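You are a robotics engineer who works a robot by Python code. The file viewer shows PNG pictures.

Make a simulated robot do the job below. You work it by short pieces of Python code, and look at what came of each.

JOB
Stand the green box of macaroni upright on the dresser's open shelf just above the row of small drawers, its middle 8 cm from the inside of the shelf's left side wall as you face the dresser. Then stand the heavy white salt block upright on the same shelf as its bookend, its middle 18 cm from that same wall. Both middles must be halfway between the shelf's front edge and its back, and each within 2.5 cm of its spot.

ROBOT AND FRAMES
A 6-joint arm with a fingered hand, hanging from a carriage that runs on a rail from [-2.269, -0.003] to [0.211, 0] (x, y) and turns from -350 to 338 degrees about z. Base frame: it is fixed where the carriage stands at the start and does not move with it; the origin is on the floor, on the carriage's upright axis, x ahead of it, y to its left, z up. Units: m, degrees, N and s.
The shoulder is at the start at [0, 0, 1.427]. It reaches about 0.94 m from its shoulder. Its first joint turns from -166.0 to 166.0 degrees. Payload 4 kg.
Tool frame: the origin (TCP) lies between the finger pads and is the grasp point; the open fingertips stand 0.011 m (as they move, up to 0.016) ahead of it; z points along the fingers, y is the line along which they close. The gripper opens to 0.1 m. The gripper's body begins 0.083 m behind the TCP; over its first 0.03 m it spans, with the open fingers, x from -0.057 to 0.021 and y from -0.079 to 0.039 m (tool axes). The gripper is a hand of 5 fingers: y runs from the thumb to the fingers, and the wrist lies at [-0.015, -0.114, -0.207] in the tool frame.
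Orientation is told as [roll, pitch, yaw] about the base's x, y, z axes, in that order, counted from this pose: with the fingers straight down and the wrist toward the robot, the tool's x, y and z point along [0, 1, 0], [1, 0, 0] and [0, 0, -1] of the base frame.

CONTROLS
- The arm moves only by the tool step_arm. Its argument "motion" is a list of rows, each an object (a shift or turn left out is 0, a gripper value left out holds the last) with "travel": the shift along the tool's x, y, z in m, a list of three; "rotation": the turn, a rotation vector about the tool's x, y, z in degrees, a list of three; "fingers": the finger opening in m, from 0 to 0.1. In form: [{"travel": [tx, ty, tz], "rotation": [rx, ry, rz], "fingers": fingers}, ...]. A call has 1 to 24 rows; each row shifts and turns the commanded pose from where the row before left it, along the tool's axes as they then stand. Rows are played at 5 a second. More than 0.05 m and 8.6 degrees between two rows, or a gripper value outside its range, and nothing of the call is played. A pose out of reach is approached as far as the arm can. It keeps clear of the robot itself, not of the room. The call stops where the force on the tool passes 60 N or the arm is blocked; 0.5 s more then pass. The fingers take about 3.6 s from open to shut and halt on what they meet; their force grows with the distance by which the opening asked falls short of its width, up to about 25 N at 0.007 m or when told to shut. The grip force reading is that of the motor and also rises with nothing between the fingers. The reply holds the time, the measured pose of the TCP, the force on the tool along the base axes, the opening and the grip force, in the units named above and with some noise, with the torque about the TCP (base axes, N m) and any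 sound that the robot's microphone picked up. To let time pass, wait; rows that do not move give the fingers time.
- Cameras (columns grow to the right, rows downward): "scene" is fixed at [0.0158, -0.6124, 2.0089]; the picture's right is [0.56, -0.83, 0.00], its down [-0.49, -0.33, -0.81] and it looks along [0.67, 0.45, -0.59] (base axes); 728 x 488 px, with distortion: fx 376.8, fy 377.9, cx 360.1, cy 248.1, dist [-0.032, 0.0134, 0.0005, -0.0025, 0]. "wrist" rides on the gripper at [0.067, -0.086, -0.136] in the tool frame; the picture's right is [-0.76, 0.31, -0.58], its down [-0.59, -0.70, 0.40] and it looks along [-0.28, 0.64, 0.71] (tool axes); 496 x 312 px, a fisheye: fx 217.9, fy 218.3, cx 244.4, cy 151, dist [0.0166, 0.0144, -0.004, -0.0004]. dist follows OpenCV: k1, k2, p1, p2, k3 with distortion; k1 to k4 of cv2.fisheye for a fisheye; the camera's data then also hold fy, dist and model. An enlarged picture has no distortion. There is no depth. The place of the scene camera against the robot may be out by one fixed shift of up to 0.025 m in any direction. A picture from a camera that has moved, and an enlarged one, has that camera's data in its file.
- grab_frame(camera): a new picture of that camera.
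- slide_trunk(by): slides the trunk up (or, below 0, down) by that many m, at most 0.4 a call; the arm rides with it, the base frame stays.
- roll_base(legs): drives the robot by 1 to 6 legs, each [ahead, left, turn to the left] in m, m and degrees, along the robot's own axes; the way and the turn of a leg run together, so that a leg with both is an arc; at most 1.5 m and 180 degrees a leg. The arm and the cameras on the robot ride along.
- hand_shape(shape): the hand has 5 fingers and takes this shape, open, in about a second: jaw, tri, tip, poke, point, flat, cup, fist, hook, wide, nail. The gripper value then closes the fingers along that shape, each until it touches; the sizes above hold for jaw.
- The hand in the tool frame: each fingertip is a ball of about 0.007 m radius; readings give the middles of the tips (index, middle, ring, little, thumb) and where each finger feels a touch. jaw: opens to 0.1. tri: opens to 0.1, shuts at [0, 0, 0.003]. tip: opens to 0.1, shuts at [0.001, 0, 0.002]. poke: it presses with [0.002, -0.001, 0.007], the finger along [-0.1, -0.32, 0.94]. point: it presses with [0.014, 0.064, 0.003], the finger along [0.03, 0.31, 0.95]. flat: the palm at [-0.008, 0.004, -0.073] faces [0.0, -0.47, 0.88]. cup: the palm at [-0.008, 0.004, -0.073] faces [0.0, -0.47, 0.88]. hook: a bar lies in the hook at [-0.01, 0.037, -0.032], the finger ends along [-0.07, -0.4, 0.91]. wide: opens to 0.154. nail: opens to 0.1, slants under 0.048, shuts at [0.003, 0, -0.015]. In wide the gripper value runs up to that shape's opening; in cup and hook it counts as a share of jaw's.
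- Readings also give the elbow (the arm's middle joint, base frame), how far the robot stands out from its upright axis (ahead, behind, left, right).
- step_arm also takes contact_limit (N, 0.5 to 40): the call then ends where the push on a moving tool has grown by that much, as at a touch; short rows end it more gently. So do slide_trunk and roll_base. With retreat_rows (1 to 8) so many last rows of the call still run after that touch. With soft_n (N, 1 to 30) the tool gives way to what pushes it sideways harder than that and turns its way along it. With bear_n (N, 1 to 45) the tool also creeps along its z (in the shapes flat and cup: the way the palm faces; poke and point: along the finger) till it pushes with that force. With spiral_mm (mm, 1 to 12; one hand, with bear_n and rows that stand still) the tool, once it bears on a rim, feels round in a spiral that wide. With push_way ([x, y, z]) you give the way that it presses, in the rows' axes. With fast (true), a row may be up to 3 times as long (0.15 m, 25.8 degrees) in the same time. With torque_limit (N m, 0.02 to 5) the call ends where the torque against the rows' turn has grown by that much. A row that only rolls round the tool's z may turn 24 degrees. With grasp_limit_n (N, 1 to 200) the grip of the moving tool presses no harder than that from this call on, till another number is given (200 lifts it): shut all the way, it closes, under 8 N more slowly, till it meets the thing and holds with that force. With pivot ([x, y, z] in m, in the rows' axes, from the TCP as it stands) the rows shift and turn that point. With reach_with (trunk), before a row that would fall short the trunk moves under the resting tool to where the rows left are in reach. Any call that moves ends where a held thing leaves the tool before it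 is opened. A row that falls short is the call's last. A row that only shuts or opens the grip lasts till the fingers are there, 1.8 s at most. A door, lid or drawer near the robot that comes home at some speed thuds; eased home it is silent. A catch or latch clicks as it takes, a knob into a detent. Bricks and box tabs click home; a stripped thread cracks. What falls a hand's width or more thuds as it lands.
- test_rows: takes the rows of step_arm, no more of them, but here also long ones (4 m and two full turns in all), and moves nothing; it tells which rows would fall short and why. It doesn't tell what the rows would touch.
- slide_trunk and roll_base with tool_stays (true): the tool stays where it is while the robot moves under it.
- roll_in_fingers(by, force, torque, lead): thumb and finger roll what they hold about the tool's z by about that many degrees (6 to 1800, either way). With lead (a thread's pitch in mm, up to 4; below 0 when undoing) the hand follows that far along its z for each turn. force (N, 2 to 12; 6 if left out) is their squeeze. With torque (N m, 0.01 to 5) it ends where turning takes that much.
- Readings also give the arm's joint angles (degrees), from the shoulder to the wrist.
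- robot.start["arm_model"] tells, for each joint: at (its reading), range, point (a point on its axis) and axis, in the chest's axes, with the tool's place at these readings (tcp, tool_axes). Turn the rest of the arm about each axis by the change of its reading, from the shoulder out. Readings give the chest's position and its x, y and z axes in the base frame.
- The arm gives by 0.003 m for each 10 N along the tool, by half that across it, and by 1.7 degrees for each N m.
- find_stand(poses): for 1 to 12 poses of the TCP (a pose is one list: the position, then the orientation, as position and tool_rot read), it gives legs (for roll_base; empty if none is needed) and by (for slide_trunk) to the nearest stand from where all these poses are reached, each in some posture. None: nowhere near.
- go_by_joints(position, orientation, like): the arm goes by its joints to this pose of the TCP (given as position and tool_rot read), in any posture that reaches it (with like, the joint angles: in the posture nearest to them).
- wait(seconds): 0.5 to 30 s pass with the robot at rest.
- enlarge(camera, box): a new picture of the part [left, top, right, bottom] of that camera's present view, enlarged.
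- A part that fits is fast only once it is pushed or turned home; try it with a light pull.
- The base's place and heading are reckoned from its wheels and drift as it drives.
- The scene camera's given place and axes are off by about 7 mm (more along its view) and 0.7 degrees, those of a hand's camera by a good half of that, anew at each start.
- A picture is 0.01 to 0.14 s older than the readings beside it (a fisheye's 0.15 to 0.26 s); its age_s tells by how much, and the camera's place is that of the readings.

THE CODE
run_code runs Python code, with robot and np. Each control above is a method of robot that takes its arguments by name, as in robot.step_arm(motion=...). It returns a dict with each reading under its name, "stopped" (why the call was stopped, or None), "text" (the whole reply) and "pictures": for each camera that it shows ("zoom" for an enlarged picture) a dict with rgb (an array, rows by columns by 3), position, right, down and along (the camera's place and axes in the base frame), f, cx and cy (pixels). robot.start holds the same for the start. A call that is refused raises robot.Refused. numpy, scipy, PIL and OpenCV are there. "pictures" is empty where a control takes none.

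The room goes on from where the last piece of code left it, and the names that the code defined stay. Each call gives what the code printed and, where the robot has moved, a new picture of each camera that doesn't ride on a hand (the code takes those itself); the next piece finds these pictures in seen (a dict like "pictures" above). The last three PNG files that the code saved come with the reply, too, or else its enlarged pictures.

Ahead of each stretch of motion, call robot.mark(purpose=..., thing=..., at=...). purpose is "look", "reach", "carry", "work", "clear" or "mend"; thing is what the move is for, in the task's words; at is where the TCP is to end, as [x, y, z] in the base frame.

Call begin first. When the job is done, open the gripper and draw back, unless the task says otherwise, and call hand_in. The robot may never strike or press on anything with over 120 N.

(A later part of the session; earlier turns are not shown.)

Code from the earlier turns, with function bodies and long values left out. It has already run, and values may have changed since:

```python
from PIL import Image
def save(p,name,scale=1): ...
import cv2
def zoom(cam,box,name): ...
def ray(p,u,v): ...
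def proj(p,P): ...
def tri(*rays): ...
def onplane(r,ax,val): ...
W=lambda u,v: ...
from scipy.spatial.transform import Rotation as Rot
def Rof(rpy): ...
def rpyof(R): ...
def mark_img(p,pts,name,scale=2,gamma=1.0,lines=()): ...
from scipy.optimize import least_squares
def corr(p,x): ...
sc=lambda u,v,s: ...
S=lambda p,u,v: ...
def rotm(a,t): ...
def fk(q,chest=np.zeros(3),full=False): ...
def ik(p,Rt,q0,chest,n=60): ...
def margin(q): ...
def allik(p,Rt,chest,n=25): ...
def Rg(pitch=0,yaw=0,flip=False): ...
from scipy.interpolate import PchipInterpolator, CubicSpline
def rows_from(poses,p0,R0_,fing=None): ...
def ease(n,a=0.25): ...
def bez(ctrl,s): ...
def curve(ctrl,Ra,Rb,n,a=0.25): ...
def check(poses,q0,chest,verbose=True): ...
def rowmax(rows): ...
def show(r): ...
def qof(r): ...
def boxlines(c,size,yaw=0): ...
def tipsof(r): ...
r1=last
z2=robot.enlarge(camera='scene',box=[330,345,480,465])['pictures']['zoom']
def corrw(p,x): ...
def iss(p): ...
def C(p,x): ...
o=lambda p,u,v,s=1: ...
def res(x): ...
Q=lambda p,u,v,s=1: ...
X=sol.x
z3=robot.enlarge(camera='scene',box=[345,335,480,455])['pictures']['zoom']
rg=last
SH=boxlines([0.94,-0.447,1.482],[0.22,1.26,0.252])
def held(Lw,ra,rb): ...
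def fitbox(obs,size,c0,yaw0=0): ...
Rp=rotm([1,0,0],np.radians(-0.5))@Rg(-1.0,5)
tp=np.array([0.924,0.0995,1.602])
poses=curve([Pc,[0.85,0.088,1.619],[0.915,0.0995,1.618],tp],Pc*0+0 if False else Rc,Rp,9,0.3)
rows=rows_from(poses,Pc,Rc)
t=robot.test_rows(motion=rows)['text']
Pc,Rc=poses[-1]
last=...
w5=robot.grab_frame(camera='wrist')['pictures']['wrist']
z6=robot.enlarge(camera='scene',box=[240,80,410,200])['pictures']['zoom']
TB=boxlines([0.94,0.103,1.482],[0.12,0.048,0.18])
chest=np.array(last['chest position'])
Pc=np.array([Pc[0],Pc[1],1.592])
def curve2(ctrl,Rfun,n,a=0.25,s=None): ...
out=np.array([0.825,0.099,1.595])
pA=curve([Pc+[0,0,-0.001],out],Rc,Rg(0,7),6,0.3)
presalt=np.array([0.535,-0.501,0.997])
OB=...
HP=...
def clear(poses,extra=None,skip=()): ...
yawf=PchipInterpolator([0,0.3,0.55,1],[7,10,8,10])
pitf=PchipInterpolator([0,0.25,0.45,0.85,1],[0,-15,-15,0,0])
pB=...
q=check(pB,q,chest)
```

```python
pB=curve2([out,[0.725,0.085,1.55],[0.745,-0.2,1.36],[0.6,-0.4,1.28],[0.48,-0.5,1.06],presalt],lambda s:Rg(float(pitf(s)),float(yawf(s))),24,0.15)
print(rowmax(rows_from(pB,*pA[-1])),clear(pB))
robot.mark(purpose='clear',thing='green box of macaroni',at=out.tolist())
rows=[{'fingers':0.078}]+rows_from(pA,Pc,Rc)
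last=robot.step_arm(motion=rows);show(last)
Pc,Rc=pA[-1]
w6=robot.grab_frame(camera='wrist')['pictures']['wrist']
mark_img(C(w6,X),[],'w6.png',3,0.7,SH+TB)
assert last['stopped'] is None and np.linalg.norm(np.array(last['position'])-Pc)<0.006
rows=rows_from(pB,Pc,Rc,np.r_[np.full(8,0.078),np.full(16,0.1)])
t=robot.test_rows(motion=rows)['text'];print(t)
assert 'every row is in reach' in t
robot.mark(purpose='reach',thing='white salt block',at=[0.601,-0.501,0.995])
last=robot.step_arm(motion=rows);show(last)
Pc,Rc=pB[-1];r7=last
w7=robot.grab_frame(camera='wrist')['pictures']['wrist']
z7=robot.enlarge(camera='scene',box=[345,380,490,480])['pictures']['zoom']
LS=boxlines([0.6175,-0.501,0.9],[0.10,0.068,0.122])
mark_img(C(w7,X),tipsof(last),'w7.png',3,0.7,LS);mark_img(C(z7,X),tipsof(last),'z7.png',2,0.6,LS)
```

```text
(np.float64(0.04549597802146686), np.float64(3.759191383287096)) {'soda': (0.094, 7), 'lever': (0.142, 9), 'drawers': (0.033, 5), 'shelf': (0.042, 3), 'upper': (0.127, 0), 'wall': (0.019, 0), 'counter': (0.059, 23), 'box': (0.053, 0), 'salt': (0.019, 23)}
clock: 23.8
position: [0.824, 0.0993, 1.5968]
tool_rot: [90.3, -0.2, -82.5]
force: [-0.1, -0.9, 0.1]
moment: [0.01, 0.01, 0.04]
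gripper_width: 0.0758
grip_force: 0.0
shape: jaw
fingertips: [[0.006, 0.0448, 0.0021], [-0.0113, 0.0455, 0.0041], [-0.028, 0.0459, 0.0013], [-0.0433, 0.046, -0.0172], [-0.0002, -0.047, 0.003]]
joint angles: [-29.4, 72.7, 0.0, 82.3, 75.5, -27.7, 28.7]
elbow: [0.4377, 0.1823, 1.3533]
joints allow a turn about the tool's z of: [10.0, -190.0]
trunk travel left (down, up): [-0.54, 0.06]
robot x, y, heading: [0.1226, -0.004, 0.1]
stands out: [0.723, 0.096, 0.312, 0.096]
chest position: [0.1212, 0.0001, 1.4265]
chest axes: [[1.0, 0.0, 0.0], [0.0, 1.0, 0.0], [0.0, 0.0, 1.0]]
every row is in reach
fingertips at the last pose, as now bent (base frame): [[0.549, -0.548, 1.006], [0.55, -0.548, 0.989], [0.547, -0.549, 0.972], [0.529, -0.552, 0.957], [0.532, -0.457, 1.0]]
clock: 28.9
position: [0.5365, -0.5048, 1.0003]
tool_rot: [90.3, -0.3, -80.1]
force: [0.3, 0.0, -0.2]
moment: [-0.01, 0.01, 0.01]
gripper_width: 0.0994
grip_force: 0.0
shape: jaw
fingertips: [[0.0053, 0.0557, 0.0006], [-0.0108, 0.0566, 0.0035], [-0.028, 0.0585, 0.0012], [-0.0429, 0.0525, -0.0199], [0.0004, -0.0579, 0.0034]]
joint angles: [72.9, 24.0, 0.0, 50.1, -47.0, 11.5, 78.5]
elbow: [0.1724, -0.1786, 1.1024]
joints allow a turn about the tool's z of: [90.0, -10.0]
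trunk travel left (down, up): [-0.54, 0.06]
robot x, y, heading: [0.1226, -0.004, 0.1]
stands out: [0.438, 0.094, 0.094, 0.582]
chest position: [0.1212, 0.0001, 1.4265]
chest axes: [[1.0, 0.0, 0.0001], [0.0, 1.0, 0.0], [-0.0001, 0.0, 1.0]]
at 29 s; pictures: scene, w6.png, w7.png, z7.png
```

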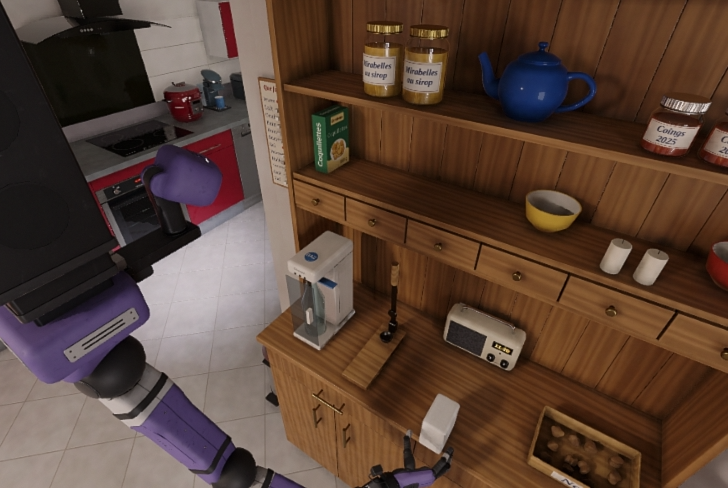

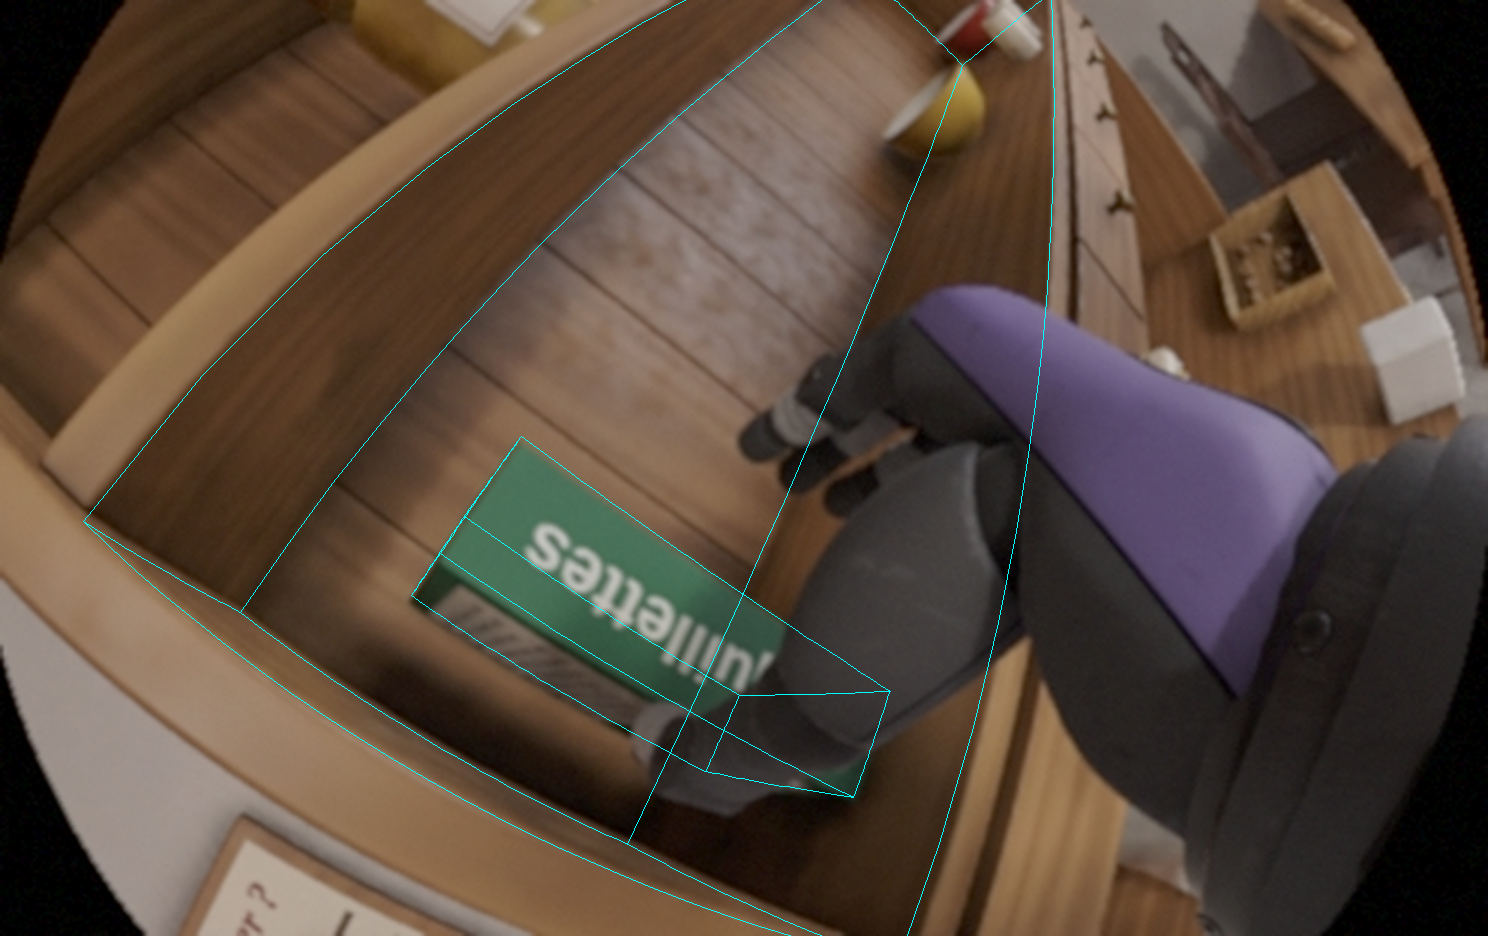

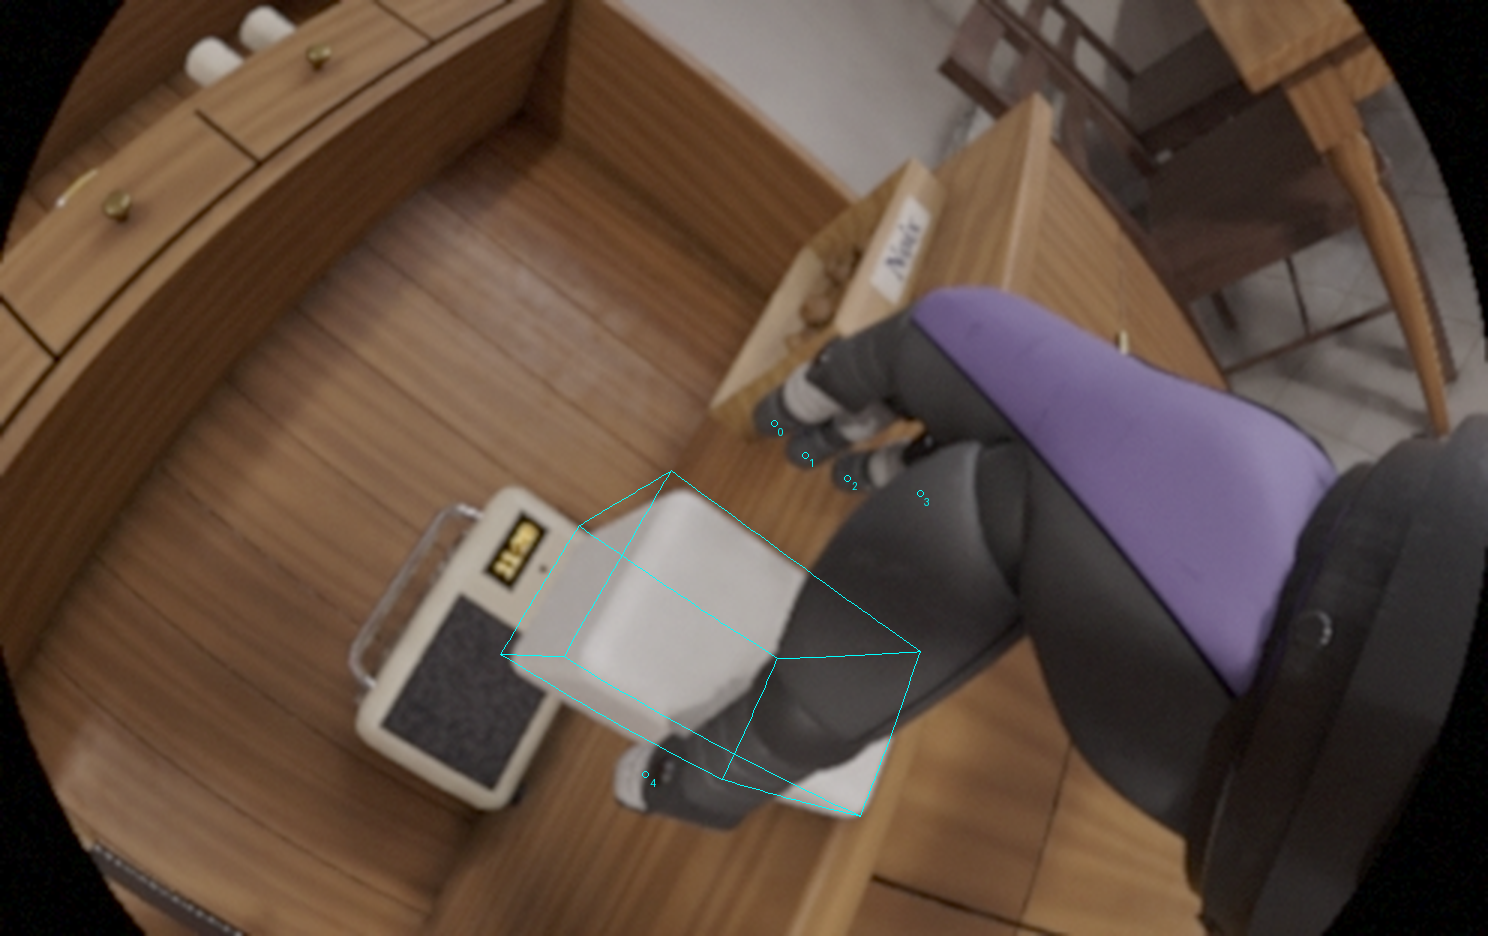

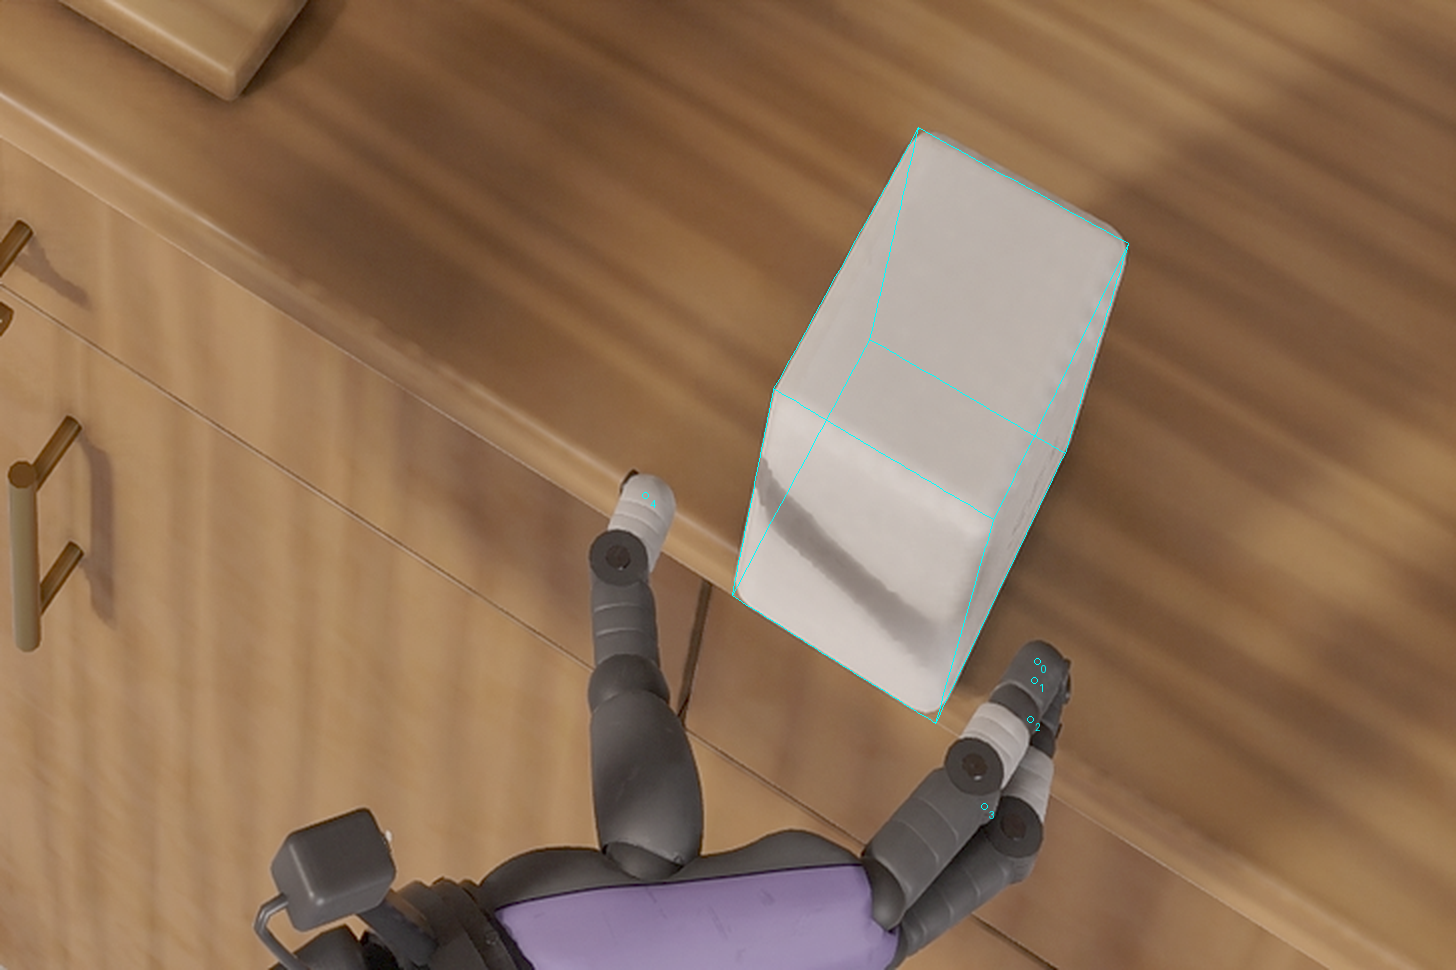

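```python
def topview(p,r,h=0.003):
    Pm=np.array(r['position']);Rm=Rof(r['tool_rot'])
    ys=np.arange(-0.08,0.08,0.0003);zs=np.arange(0.03,-0.11,-0.0003)
    Y,Z=np.meshgrid(ys,zs);G=np.stack([np.full(Y.size,h),Y.ravel(),Z.ravel()],1)@Rm.T+Pm
    uv=proj(C(p,X),G).astype(np.float32).reshape(*Y.shape,2)
    im=cv2.remap((255*(p['rgb']/255.)**0.6).astype(np.uint8),uv[...,0],uv[...,1],cv2.INTER_CUBIC)
    f=lambda y,z:(int((y+0.08)/0.0003),int((0.03-z)/0.0003))
    for yaw,d,col in[(10,0.035,(0,255,255)),(6,0.04,(255,255,0))]:
        a=np.array([np.sin(np.radians(yaw)),np.cos(np.radians(yaw))]);n=np.array([a[1],-a[0]])
        cs=[0.03*a+0.034*n,-d*a+0.034*n,-d*a-0.034*n,0.03*a-0.034*n]
        cv2.polylines(im,[np.array([f(*c) for c in cs])],False,col,1)
    for t in r['fingertips']: cv2.circle(im,f(t[1],t[2]),3,(255,0,0),-1)
    return im
Image.fromarray(np.hstack([topview(z7,r7),topview(z2,r1),topview(z3,rg)])).save('tv.png')
```

```text
at 29 s; pictures: tv.png
```

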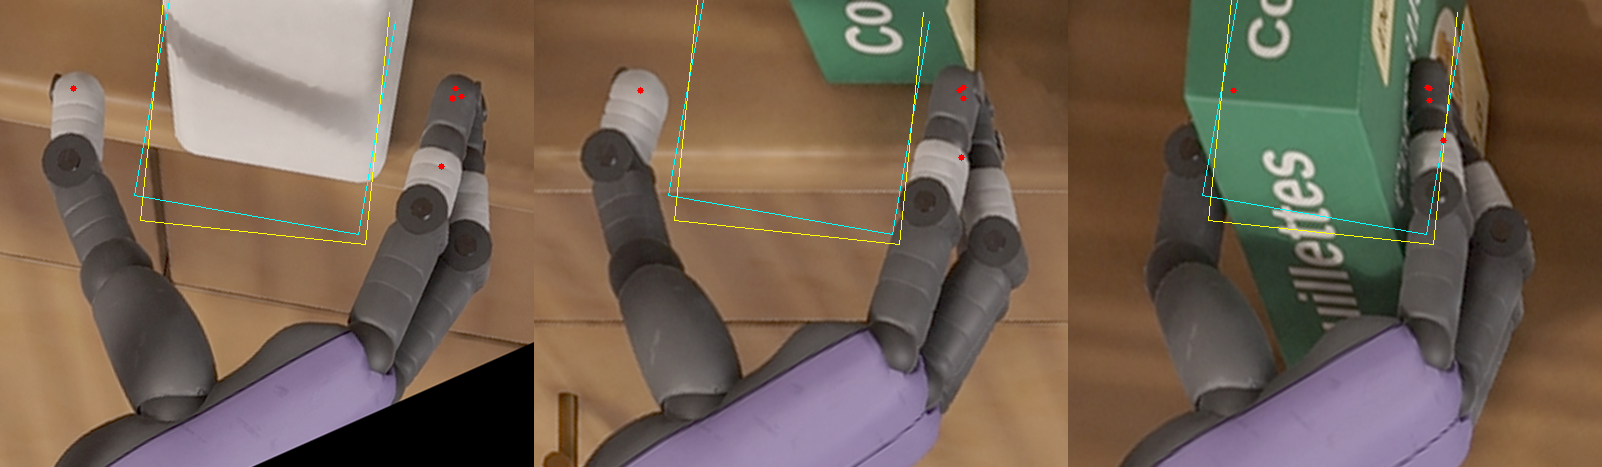

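```python
Pc=np.array(last['position'])
g=np.array([0.607,-0.501,0.994])
poses=curve([Pc,[0.56,-0.501,0.995],[0.58,-0.501,0.994],g],Rc,Rg(0,10),7,0.35)
rows=rows_from(poses,Pc,Rc)+[{'fingers':0.0},{},{}]
last=robot.step_arm(motion=rows,grasp_limit_n=200);show(last)
Pc,Rc=poses[-1];rs_=last
w8=robot.grab_frame(camera='wrist')['pictures']['wrist']
z8=robot.enlarge(camera='scene',box=[345,380,490,480])['pictures']['zoom']
mark_img(C(w8,X),tipsof(last),'w8.png',3,0.7,LS);mark_img(C(z8,X),tipsof(last),'z8.png',2,0.6,LS)
```

```text
clock: 32.8
position: [0.6076, -0.4996, 0.9947]
tool_rot: [90.3, -0.4, -80.2]
force: [-2.4, 3.4, 2.6]
mean force: [-2.09, 3.0, 2.04]
moment: [-0.05, 0.06, -0.3]
gripper_width: 0.0685
grip_force: 24.5
shape: jaw
fingertips: [[0.0058, 0.0419, 0.0028], [-0.0109, 0.0408, 0.0042], [-0.027, 0.0407, -0.0003], [-0.0434, 0.051, -0.0207], [0.002, -0.0398, 0.0026]]
touch: [[0.0089, 0.0297, -0.0453], [-0.0101, 0.0366, 0.0038], [-0.0273, 0.0358, 0.0013], -, [0.0007, -0.0411, -0.0356]]
joint angles: [63.6, 30.8, 0.0, 37.4, -38.6, 17.9, 76.4]
elbow: [0.2161, -0.199, 1.1284]
joints allow a turn about the tool's z of: [80.0, 0.0]
trunk travel left (down, up): [-0.54, 0.06]
robot x, y, heading: [0.1226, -0.004, 0.1]
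stands out: [0.508, 0.095, 0.097, 0.572]
chest position: [0.1211, 0.0003, 1.4265]
chest axes: [[1.0, 0.0, -0.0001], [0.0, 1.0, 0.0002], [0.0001, -0.0002, 1.0]]
at 33 s; pictures: scene, w8.png, z8.png
```

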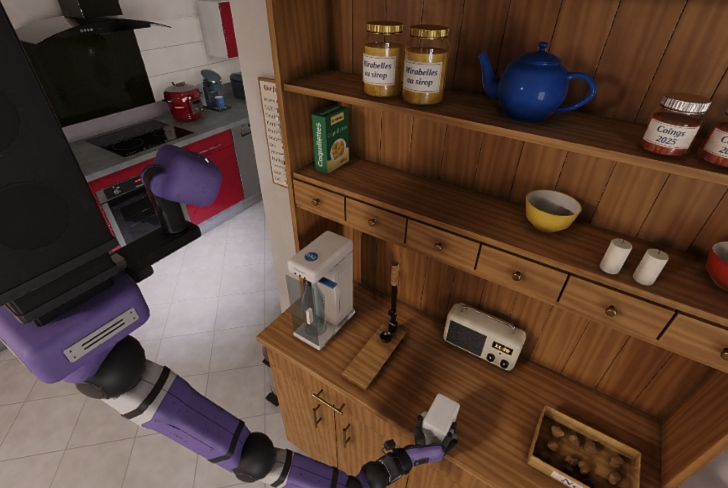

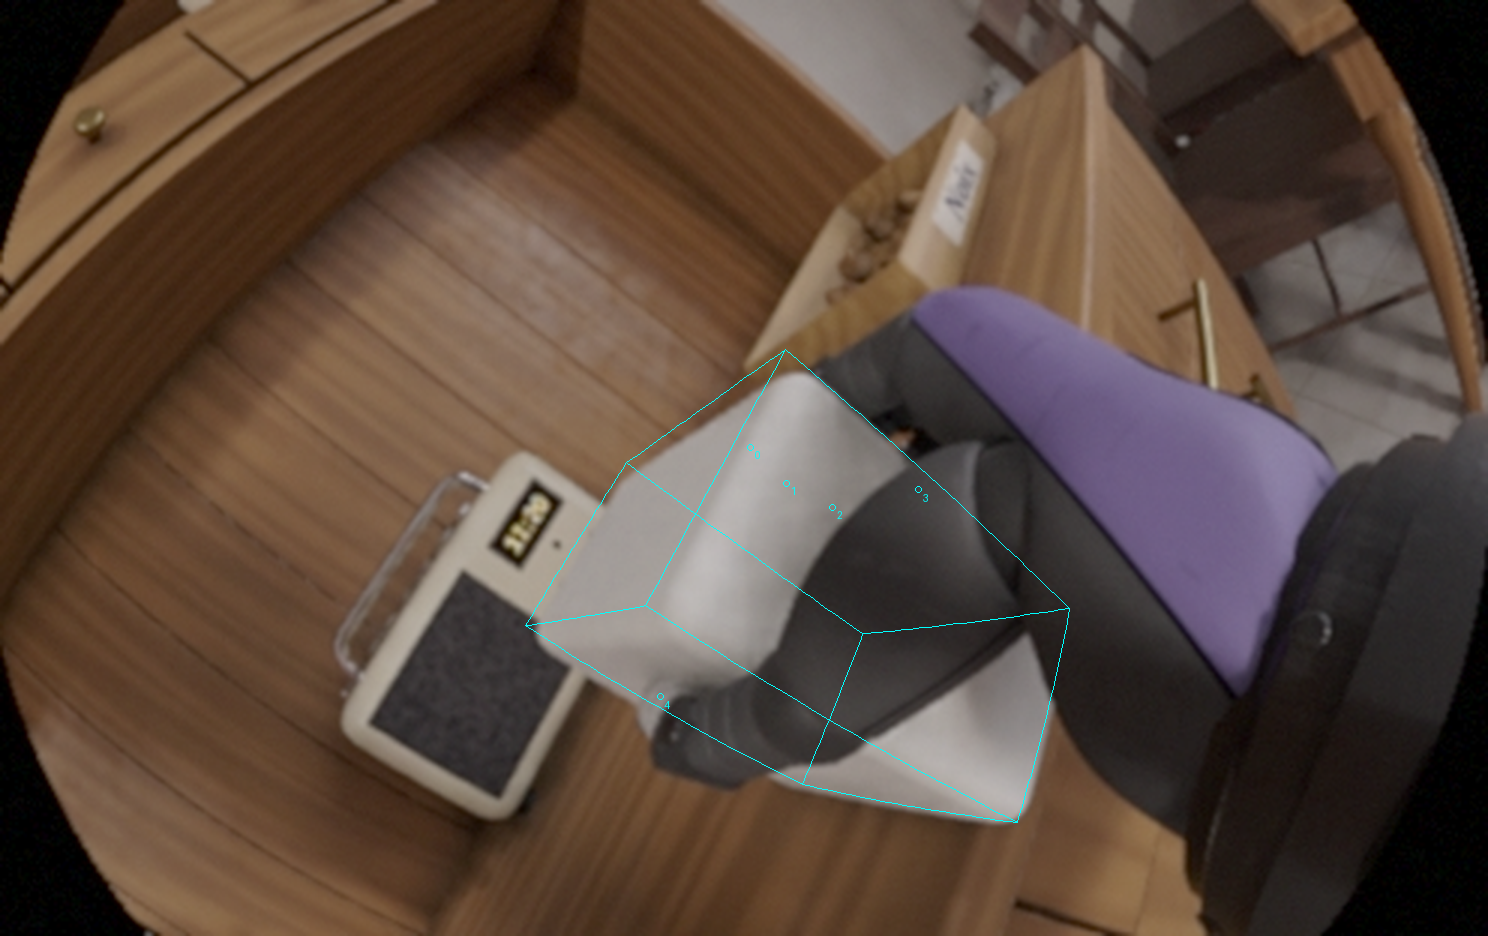

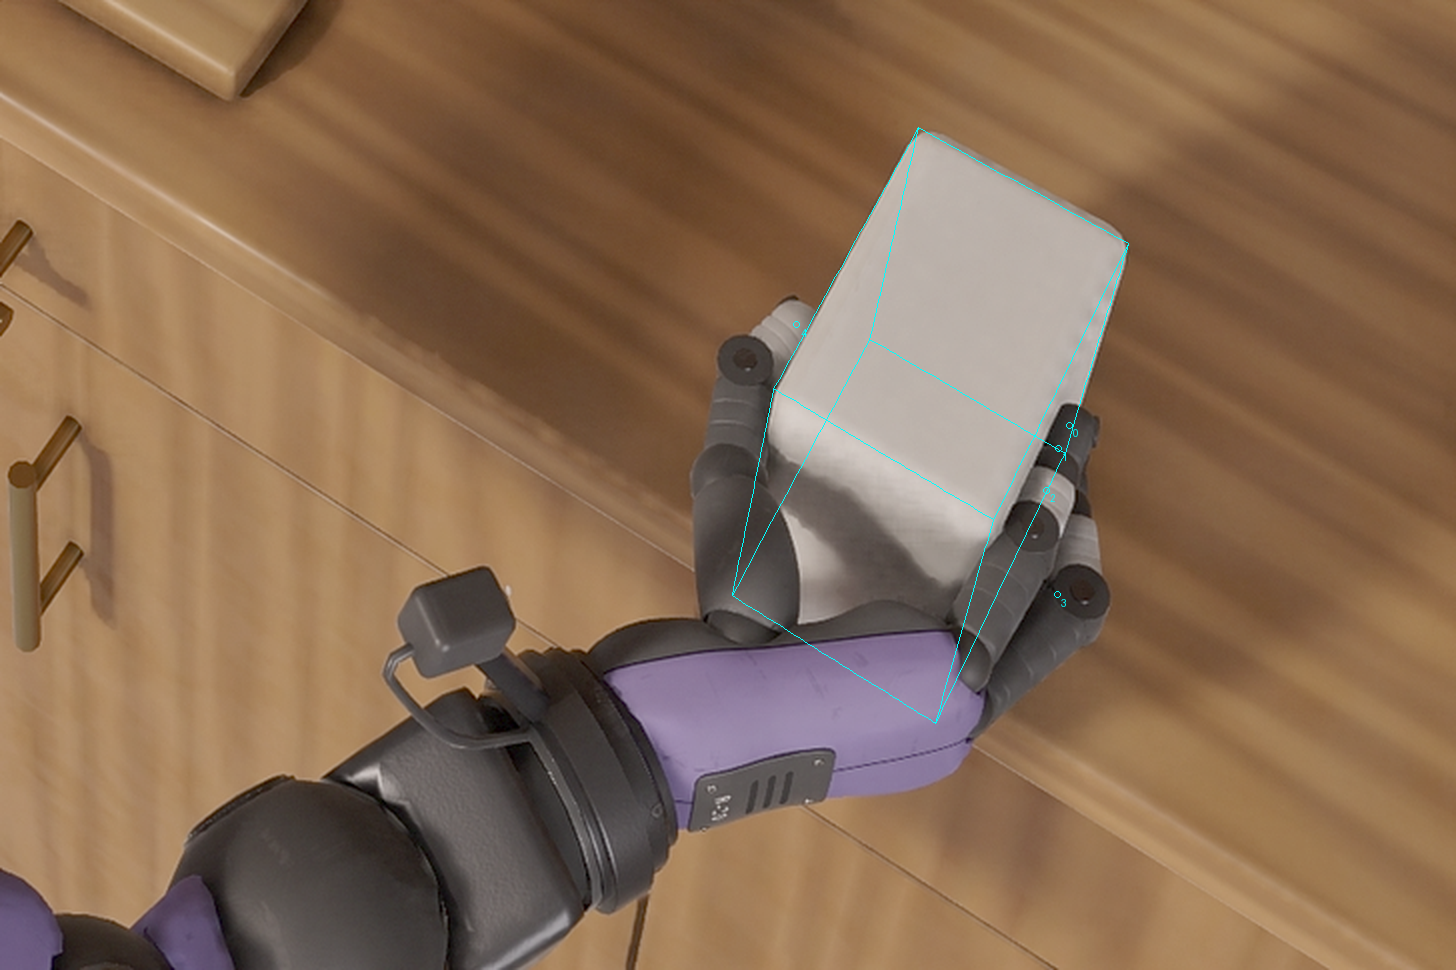

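```python
robot.mark(purpose='carry',thing='white salt block',at=[0.929,0.003,1.577])
poses=curve([Pc,Pc+[0.002,0.001,0.025]],Rc,Rc,6,0.4)
last=robot.step_arm(motion=rows_from(poses,Pc,Rc));show(last)
Pc,Rc=poses[-1];r9=last
w9=robot.grab_frame(camera='wrist')['pictures']['wrist']
z9=robot.enlarge(camera='scene',box=[345,375,490,475])['pictures']['zoom']
mark_img(C(w9,X),tipsof(last),'w9.png',3,0.7,held(LS,rs_,last));mark_img(C(z9,X),tipsof(last),'z9.png',2,0.6,held(LS,rs_,last))
```

```text
clock: 34.5
position: [0.6102, -0.4973, 1.0162]
tool_rot: [90.0, 0.0, -79.8]
force: [0.2, -0.3, -16.3]
moment: [0.16, -0.02, 0.01]
gripper_width: 0.0675
grip_force: 24.7
shape: jaw
fingertips: [[0.0046, 0.0405, 0.0031], [-0.0121, 0.0391, 0.004], [-0.0279, 0.0405, -0.0004], [-0.0435, 0.0532, -0.0191], [-0.0073, -0.0414, 0.0032]]
touch: [[0.0079, 0.0289, -0.0435], [-0.0121, 0.0344, 0.0035], [-0.0279, 0.035, 0.0014], [-0.0478, 0.0285, -0.0527], [-0.0027, -0.0397, -0.0361]]
joint angles: [63.4, 27.6, 0.0, 48.0, -37.6, 11.6, 81.3]
elbow: [0.2139, -0.1814, 1.1172]
joints allow a turn about the tool's z of: [80.0, -10.0]
trunk travel left (down, up): [-0.54, 0.06]
robot x, y, heading: [0.1226, -0.004, 0.1]
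stands out: [0.509, 0.096, 0.097, 0.57]
chest position: [0.1194, -0.0008, 1.4279]
chest axes: [[1.0, 0.0, -0.0009], [0.0, 1.0, 0.001], [0.0009, -0.001, 1.0]]
at 35 s; pictures: scene, w9.png, z9.png
```

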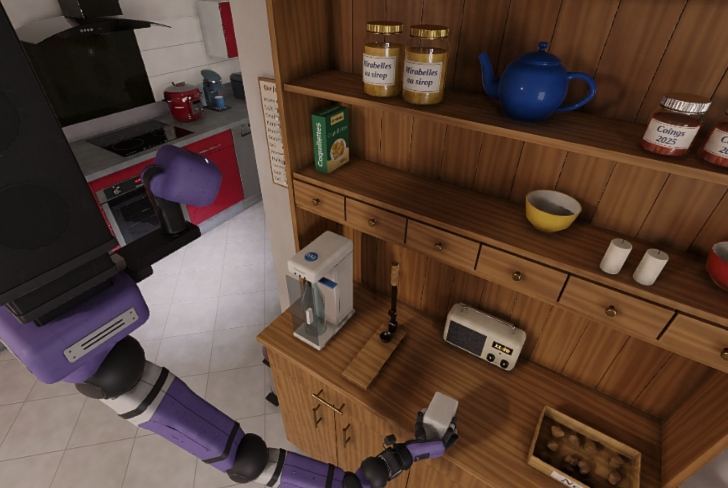

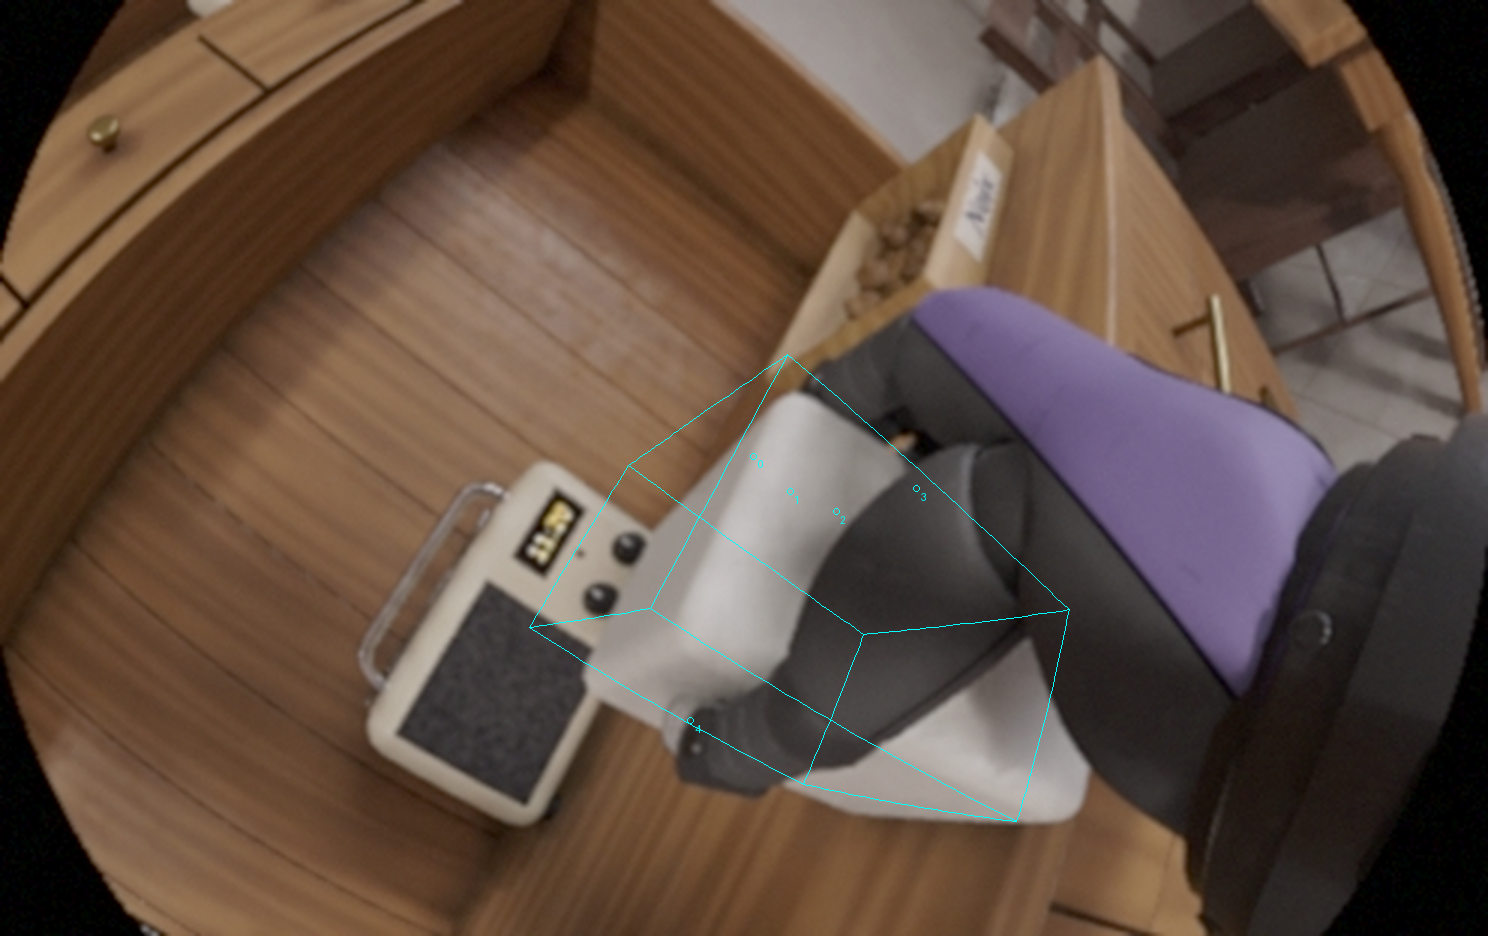

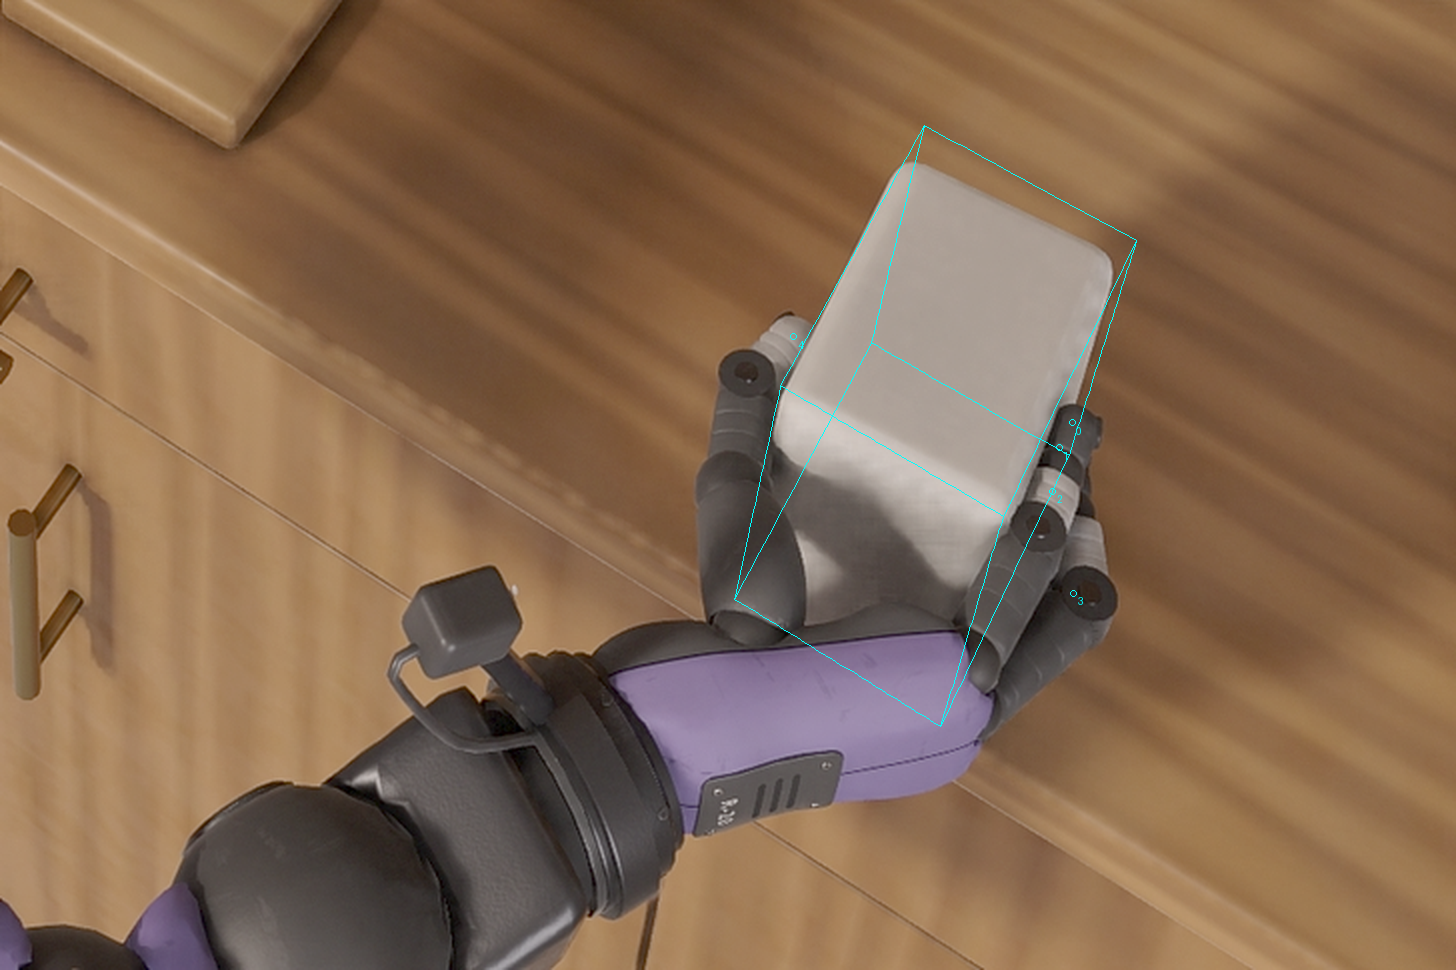

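```python
def crop(p,box,name,scale=6,gamma=0.7):
    a=(255*(np.asarray(p['rgb'])/255.)**gamma).astype(np.uint8)[box[1]:box[3],box[0]:box[2]]
    return np.asarray(Image.fromarray(a).resize((a.shape[1]*scale,a.shape[0]*scale),Image.BICUBIC))
def sdf_ray(oo,d,c,Rb,size,r):
    t=np.linspace(-0.12,0.12,481)+(c-oo)@d
    Pn=(oo+np.outer(t,d)-c)@Rb;qq=np.abs(Pn)-(np.array(size)/2-r)
    return (np.linalg.norm(np.maximum(qq,0),axis=1)+np.minimum(qq.max(1),0)-r).min()
sil0=[(z7,u,v,2) for u,v in[(845,259),(900,160),(930,129),(1020,178),(1110,228),(1127,252),(1097,350),(1005,580),(935,712),(840,661),(738,594),(757,490),(777,392)]]+\
[(w8,u,v,3) for u,v in[(795,372),(720,411),(650,451),(590,527),(535,622),(565,663),(610,688),(850,411),(900,450),(1042,760),(1015,822),(900,809),(820,792)]]+\
[(w7,u,v,3) for u,v in[(685,490),(630,510),(545,580),(530,677),(750,532),(600,718),(850,817)]]
ry=[Q(*a) for a in sil0]
f=lambda x:[1000*sdf_ray(oo,d,np.array([x[0],x[1],0.9+x[5]/2]),rotm([0,0,1],np.radians(x[2])),x[3:6],x[6]) for oo,d in ry]
s=least_squares(f,[0.618,-0.501,0,0.1,0.068,0.121,0.006],x_scale=[.01,.01,5,.01,.01,.01,.01],diff_step=None,loss='soft_l1');print(s.x,np.round(s.fun,1))
SZ=s.x[3:6];SR=s.x[6]
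def fitsalt(sil,x0):
    ry=[Q(*a) for a in sil]
    f=lambda x:[1000*sdf_ray(oo,d,x[:3],Rot.from_euler('xyz',x[3:6],degrees=True).as_matrix(),SZ,SR) for oo,d in ry]
    s=least_squares(f,x0,x_scale=[.01]*3+[5]*3,loss='soft_l1');print(s.x,np.round(s.fun,1));return s.x
def saltlines(x):
    Rb=Rot.from_euler('xyz',x[3:6],degrees=True).as_matrix()
    return [(Rb@a+x[:3],Rb@b+x[:3]) for a,b in boxlines([0,0,-SZ[2]/2],SZ)]
sil9=[(z9,u,v,2) for u,v in[(840,277),(890,180),(912,162),(1010,202),(1095,243),(1112,275),(1095,350),(778,415)]]+\
[(w9,u,v,3) for u,v in[(795,392),(850,423),(895,454),(735,448),(680,502),(625,580),(584,680),(630,713),(900,816),(1000,821),(1065,817),(1087,780),(820,802)]]
x9=fitsalt(sil9,[0.615,-0.503,0.972,-4,11,0])
L9=saltlines(x9);print(sorted({tuple(np.round(a,4)) for l in L9 for a in l},key=lambda a:a[2])[:4])
mark_img(C(w9,X),[],'w9.png',3,0.7,L9)
```

```text
[ 0.6198 -0.5    -0.0896  0.1034  0.0681  0.1199 -0.0026] [-0.5 -0.4 -0.4 -0.4 -0.4  0.6  0.5  1.1 -0.4 -0.  -0.4 -1.5 -1.5 -1.
 -0.7  0.8  0.3 -0.4  1.7  1.   0.1  0.8  1.7 -0.   0.3  0.3 -0.9 -1.7
  1.6  0.3  0.3  0.2 -0. ]
[ 0.6166 -0.4972  0.9678 -0.759   9.462   3.613 ] [ 0.  -0.3 -1.1  0.  -0.2  0.7  2.  -0.2 -0.7  0.  -0.2 -0.2  0.4  2.3
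 -0.5  1.4  0.   0.2 -0.8  0.7  1.8]
[(np.float64(0.6555), np.float64(-0.4614), np.float64(0.8998)), (np.float64(0.6599), np.float64(-0.5294), np.float64(0.9007)), (np.float64(0.5537), np.float64(-0.4678), np.float64(0.9168)), (np.float64(0.5581), np.float64(-0.5358), np.float64(0.9177))]
at 35 s; pictures: w9.png
```

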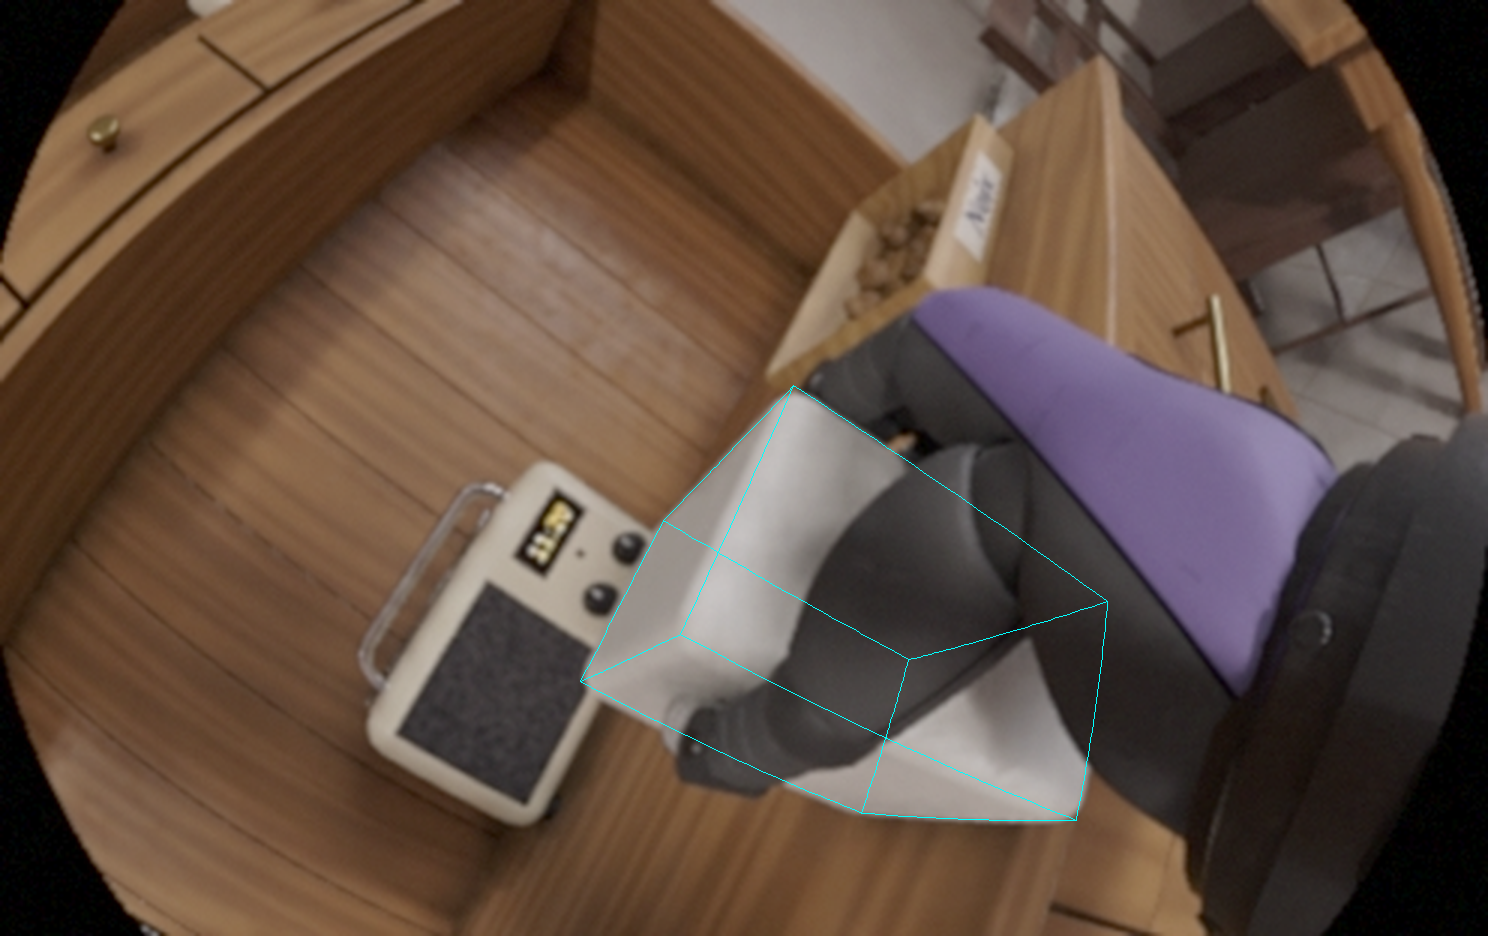

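```python
last=robot.wait(seconds=1.0);show(last)
w10=robot.grab_frame(camera='wrist')['pictures']['wrist']
Image.fromarray(np.hstack([crop(w9,[180,110,380,290],'',4),crop(w10,[180,110,380,290],'',4)])).save('cmp.png')
```

```text
clock: 35.5
position: [0.6102, -0.4977, 1.0164]
tool_rot: [90.3, 0.2, -79.7]
force: [0.8, 0.8, -16.1]
mean force: [0.28, 0.47, -15.81]
moment: [0.17, -0.09, 0.02]
gripper_width: 0.0676
grip_force: 24.9
shape: jaw
fingertips: [[0.0052, 0.0406, 0.0037], [-0.0121, 0.0391, 0.004], [-0.0283, 0.04, 0.0002], [-0.0435, 0.0532, -0.0191], [-0.0073, -0.0414, 0.0032]]
touch: [[0.008, 0.0284, -0.0434], [-0.0118, 0.0352, 0.0041], [-0.0281, 0.0353, 0.0009], [-0.0475, 0.0294, -0.053], [-0.0028, -0.0402, -0.0362]]
joint angles: [63.4, 27.7, 0.0, 47.8, -37.6, 11.7, 81.4]
elbow: [0.2128, -0.1848, 1.1159]
trunk travel left (down, up): [-0.54, 0.06]
robot x, y, heading: [0.1226, -0.004, 0.1]
stands out: [0.509, 0.096, 0.097, 0.57]
chest position: [0.1194, -0.0009, 1.4278]
chest axes: [[1.0, 0.0, -0.0008], [0.0, 1.0, 0.001], [0.0008, -0.001, 1.0]]
at 36 s; pictures: scene, cmp.png
```

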